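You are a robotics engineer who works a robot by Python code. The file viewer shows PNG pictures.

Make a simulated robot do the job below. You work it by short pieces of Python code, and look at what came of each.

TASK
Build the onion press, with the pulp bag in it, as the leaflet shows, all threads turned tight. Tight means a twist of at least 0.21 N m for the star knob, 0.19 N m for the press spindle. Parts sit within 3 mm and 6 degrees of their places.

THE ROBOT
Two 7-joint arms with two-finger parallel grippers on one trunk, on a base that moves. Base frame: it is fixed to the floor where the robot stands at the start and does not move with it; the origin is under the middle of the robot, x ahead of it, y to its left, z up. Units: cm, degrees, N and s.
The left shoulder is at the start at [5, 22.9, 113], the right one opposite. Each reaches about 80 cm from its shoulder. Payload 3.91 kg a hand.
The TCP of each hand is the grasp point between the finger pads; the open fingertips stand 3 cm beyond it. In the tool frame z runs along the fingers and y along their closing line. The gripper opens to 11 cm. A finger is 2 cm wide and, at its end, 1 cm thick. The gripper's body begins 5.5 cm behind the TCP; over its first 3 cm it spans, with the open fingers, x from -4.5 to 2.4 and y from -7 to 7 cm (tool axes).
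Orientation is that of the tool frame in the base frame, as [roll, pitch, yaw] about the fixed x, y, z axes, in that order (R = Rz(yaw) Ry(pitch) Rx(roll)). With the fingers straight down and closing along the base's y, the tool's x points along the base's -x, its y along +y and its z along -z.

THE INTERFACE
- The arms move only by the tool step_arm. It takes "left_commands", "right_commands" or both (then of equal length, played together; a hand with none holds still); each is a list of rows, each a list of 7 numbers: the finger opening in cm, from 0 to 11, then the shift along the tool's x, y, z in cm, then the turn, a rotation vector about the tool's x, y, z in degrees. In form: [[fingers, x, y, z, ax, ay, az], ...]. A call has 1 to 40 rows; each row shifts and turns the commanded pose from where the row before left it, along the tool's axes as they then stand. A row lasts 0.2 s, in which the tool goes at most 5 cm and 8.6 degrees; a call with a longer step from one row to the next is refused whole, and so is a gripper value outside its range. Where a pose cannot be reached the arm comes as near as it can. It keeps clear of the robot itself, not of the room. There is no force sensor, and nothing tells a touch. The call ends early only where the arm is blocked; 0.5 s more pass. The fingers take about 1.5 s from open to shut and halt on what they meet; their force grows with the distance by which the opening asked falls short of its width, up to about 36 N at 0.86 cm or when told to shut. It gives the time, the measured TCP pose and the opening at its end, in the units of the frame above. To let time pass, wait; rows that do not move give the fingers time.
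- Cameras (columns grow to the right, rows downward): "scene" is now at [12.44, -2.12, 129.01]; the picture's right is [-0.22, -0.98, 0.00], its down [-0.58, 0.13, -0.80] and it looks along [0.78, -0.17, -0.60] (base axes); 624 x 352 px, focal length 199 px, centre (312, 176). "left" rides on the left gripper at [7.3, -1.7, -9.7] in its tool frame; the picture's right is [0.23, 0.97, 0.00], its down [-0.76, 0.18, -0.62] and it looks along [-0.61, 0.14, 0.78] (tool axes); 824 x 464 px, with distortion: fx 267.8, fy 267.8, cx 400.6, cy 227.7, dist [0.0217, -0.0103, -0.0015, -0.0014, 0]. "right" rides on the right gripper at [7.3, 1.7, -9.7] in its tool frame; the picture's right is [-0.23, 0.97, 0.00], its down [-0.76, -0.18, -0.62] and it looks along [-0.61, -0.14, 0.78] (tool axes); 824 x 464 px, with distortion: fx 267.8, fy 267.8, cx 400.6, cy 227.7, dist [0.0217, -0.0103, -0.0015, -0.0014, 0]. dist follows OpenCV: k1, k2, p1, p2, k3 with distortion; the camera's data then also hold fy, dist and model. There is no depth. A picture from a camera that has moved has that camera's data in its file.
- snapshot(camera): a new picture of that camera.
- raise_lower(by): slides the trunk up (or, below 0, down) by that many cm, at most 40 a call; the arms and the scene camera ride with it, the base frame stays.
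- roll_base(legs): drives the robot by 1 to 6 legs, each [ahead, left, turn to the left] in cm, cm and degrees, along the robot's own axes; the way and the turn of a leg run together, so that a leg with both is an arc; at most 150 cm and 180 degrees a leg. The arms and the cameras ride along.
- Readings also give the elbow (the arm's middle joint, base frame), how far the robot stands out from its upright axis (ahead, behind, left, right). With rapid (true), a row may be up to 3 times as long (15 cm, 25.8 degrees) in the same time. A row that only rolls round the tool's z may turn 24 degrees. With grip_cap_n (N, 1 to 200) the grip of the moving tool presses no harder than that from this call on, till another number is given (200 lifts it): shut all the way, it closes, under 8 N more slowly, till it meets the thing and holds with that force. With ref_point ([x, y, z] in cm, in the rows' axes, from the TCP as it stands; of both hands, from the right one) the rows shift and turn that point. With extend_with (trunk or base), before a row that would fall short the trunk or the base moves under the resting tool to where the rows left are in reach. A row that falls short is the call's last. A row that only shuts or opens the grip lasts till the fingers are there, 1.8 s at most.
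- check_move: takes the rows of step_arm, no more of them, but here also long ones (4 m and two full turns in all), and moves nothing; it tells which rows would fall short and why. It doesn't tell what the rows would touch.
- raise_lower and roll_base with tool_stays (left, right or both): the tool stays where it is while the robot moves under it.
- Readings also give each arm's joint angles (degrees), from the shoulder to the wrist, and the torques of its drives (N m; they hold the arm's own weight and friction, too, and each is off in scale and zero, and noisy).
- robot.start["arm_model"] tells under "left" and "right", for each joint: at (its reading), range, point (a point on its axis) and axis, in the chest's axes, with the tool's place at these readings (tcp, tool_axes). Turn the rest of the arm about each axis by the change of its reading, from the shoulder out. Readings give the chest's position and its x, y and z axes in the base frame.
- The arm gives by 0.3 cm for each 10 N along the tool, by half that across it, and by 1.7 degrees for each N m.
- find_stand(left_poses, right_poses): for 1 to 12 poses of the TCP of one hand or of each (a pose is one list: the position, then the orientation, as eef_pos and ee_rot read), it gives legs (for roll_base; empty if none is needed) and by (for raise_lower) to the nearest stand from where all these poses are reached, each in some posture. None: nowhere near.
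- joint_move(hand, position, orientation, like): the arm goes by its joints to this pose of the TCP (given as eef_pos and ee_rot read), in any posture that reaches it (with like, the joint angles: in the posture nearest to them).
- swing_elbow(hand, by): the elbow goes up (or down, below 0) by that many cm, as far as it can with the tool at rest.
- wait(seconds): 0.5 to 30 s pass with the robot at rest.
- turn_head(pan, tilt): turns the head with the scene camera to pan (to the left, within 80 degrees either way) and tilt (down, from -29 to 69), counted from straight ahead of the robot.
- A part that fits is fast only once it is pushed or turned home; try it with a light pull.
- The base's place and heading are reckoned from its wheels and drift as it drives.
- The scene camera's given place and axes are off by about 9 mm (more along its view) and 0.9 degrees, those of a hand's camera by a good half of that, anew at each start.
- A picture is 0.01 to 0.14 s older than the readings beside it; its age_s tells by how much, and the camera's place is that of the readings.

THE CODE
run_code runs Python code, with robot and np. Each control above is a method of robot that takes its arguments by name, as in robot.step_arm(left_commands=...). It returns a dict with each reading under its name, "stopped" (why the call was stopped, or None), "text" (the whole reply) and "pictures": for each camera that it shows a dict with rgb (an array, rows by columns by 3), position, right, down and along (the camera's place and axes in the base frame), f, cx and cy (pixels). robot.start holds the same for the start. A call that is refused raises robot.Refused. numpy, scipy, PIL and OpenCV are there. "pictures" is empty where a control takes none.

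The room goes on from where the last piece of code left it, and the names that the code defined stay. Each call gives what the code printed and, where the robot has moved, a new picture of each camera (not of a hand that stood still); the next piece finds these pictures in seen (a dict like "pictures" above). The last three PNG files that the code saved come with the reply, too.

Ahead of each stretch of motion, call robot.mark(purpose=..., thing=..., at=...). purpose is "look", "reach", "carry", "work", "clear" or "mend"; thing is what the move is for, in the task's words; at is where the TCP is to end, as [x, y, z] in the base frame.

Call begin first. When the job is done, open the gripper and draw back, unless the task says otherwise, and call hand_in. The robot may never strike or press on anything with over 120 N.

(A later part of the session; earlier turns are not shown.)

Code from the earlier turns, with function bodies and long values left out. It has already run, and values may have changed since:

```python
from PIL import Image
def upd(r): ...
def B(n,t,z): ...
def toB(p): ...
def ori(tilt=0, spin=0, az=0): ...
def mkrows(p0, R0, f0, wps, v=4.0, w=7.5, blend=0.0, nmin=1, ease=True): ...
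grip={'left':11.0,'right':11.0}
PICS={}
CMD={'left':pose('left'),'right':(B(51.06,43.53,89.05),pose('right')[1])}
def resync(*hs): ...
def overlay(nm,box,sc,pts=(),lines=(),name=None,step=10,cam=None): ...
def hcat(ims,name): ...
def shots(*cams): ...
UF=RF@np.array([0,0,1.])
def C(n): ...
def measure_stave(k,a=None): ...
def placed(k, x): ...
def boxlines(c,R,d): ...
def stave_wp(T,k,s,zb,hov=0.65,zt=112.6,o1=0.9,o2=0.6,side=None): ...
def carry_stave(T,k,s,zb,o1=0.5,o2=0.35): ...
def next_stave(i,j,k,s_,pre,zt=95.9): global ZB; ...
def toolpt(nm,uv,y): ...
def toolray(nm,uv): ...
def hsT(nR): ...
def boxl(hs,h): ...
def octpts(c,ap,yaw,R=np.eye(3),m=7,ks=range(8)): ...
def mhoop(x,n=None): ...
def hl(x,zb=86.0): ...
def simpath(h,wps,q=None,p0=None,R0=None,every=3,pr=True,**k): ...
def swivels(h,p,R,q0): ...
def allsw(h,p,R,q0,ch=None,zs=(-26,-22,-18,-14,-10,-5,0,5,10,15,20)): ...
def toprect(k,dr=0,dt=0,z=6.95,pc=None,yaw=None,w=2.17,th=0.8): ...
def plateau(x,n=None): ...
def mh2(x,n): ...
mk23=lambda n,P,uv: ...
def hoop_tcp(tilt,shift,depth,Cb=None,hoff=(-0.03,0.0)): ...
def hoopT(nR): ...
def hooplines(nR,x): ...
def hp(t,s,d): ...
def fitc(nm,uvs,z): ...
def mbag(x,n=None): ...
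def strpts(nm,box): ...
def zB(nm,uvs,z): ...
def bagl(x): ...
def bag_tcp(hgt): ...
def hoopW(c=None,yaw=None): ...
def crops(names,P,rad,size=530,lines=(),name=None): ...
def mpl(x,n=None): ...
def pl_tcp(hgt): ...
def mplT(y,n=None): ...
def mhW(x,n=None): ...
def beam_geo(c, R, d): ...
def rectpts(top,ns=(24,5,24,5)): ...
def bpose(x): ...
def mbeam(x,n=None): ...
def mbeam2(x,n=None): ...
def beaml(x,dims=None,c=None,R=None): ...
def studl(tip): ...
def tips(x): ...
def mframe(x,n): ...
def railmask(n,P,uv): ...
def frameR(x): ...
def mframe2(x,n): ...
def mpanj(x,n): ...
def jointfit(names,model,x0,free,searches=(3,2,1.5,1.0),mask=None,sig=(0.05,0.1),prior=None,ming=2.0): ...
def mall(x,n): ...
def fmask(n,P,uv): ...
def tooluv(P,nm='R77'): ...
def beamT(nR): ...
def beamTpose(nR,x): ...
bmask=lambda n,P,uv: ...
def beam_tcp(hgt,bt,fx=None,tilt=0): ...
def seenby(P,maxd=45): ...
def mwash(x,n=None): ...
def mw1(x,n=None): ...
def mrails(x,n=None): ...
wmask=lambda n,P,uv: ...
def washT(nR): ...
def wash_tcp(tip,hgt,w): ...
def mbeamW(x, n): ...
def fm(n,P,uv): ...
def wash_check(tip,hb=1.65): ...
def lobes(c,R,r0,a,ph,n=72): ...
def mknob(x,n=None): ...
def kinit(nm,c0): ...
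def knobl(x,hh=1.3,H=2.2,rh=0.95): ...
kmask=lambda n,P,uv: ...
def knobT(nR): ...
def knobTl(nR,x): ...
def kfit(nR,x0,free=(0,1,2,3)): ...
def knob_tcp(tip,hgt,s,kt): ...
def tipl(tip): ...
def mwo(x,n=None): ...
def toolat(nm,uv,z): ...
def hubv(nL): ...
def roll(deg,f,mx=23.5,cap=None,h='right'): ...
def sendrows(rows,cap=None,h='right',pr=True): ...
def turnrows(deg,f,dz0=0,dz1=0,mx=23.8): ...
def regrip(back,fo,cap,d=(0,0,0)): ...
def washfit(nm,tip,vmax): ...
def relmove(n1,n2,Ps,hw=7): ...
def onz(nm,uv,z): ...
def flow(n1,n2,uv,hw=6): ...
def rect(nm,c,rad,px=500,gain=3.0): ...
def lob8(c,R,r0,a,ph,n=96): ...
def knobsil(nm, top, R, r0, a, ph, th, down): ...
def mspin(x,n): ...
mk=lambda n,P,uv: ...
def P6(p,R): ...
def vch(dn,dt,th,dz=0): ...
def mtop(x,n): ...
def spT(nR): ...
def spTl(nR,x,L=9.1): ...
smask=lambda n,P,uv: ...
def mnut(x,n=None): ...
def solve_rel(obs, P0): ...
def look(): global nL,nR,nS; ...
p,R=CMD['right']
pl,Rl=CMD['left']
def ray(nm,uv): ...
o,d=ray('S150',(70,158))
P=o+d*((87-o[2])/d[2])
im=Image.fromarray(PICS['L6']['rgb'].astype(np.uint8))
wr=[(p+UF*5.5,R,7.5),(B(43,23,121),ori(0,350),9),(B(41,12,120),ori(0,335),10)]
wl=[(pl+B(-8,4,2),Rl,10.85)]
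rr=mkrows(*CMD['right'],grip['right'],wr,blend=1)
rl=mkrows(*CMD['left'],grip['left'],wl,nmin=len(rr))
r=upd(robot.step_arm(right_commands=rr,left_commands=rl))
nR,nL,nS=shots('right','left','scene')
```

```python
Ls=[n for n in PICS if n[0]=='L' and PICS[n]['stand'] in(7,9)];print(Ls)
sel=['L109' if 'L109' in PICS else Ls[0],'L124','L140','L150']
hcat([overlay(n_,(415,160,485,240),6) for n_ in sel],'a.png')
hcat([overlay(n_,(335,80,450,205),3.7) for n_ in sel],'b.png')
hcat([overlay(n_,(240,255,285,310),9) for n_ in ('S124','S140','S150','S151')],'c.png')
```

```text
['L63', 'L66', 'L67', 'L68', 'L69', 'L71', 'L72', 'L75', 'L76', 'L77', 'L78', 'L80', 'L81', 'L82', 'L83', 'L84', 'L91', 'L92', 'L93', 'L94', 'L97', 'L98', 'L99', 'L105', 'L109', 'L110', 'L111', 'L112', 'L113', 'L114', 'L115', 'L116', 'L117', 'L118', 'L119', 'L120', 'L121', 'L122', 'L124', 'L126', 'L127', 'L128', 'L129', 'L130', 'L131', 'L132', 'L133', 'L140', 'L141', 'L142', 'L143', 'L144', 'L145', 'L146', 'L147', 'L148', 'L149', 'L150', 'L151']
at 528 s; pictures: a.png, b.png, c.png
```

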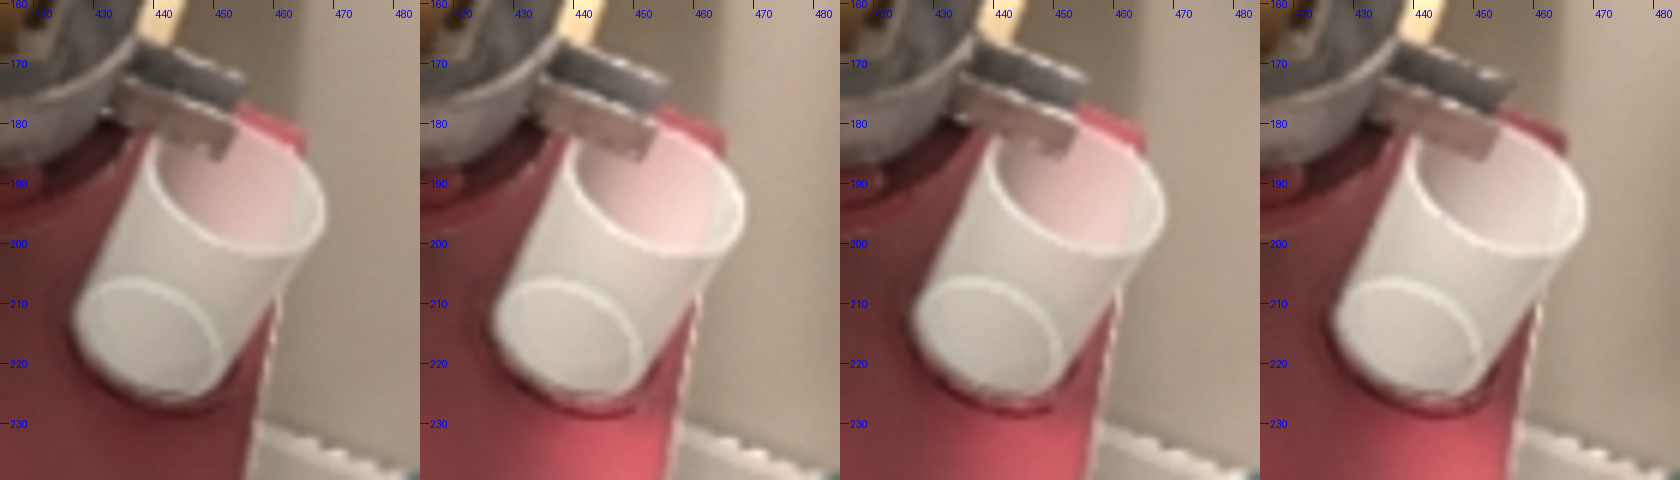

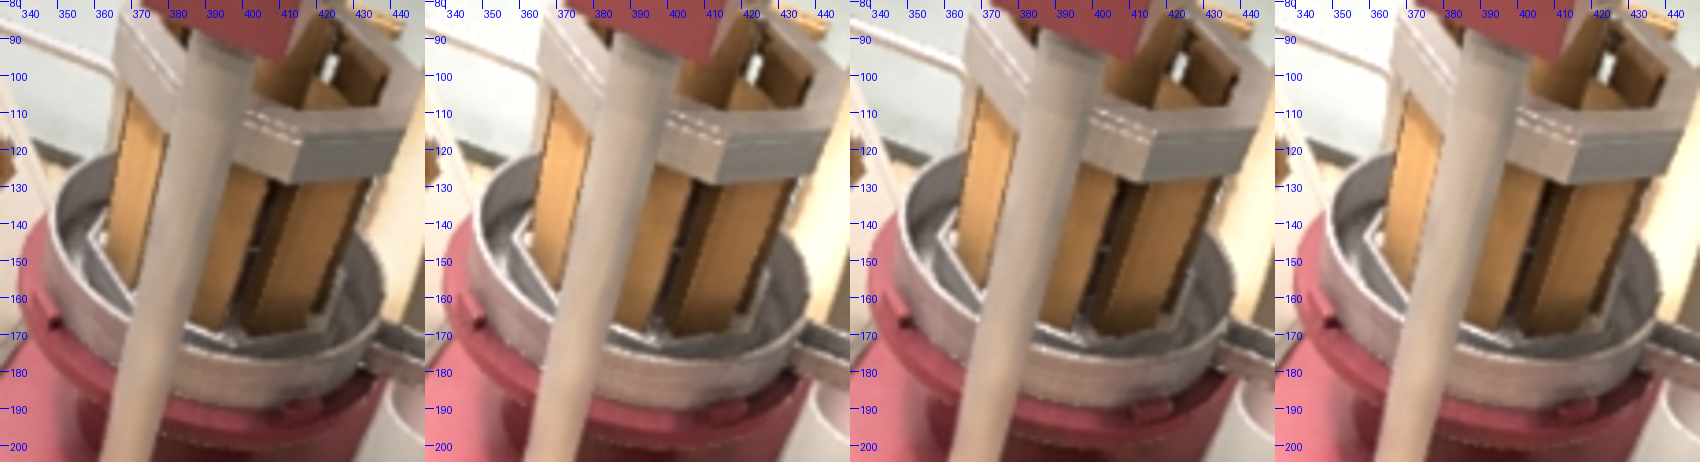

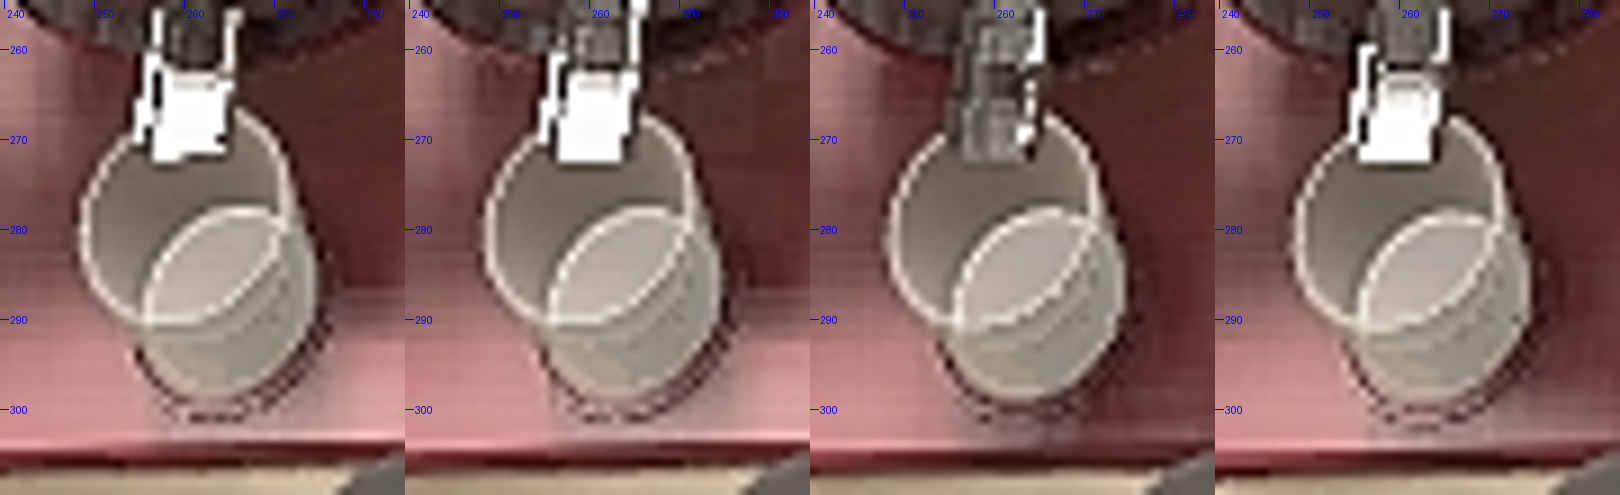

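Request:
hand_in()

```text
Handed in.
```

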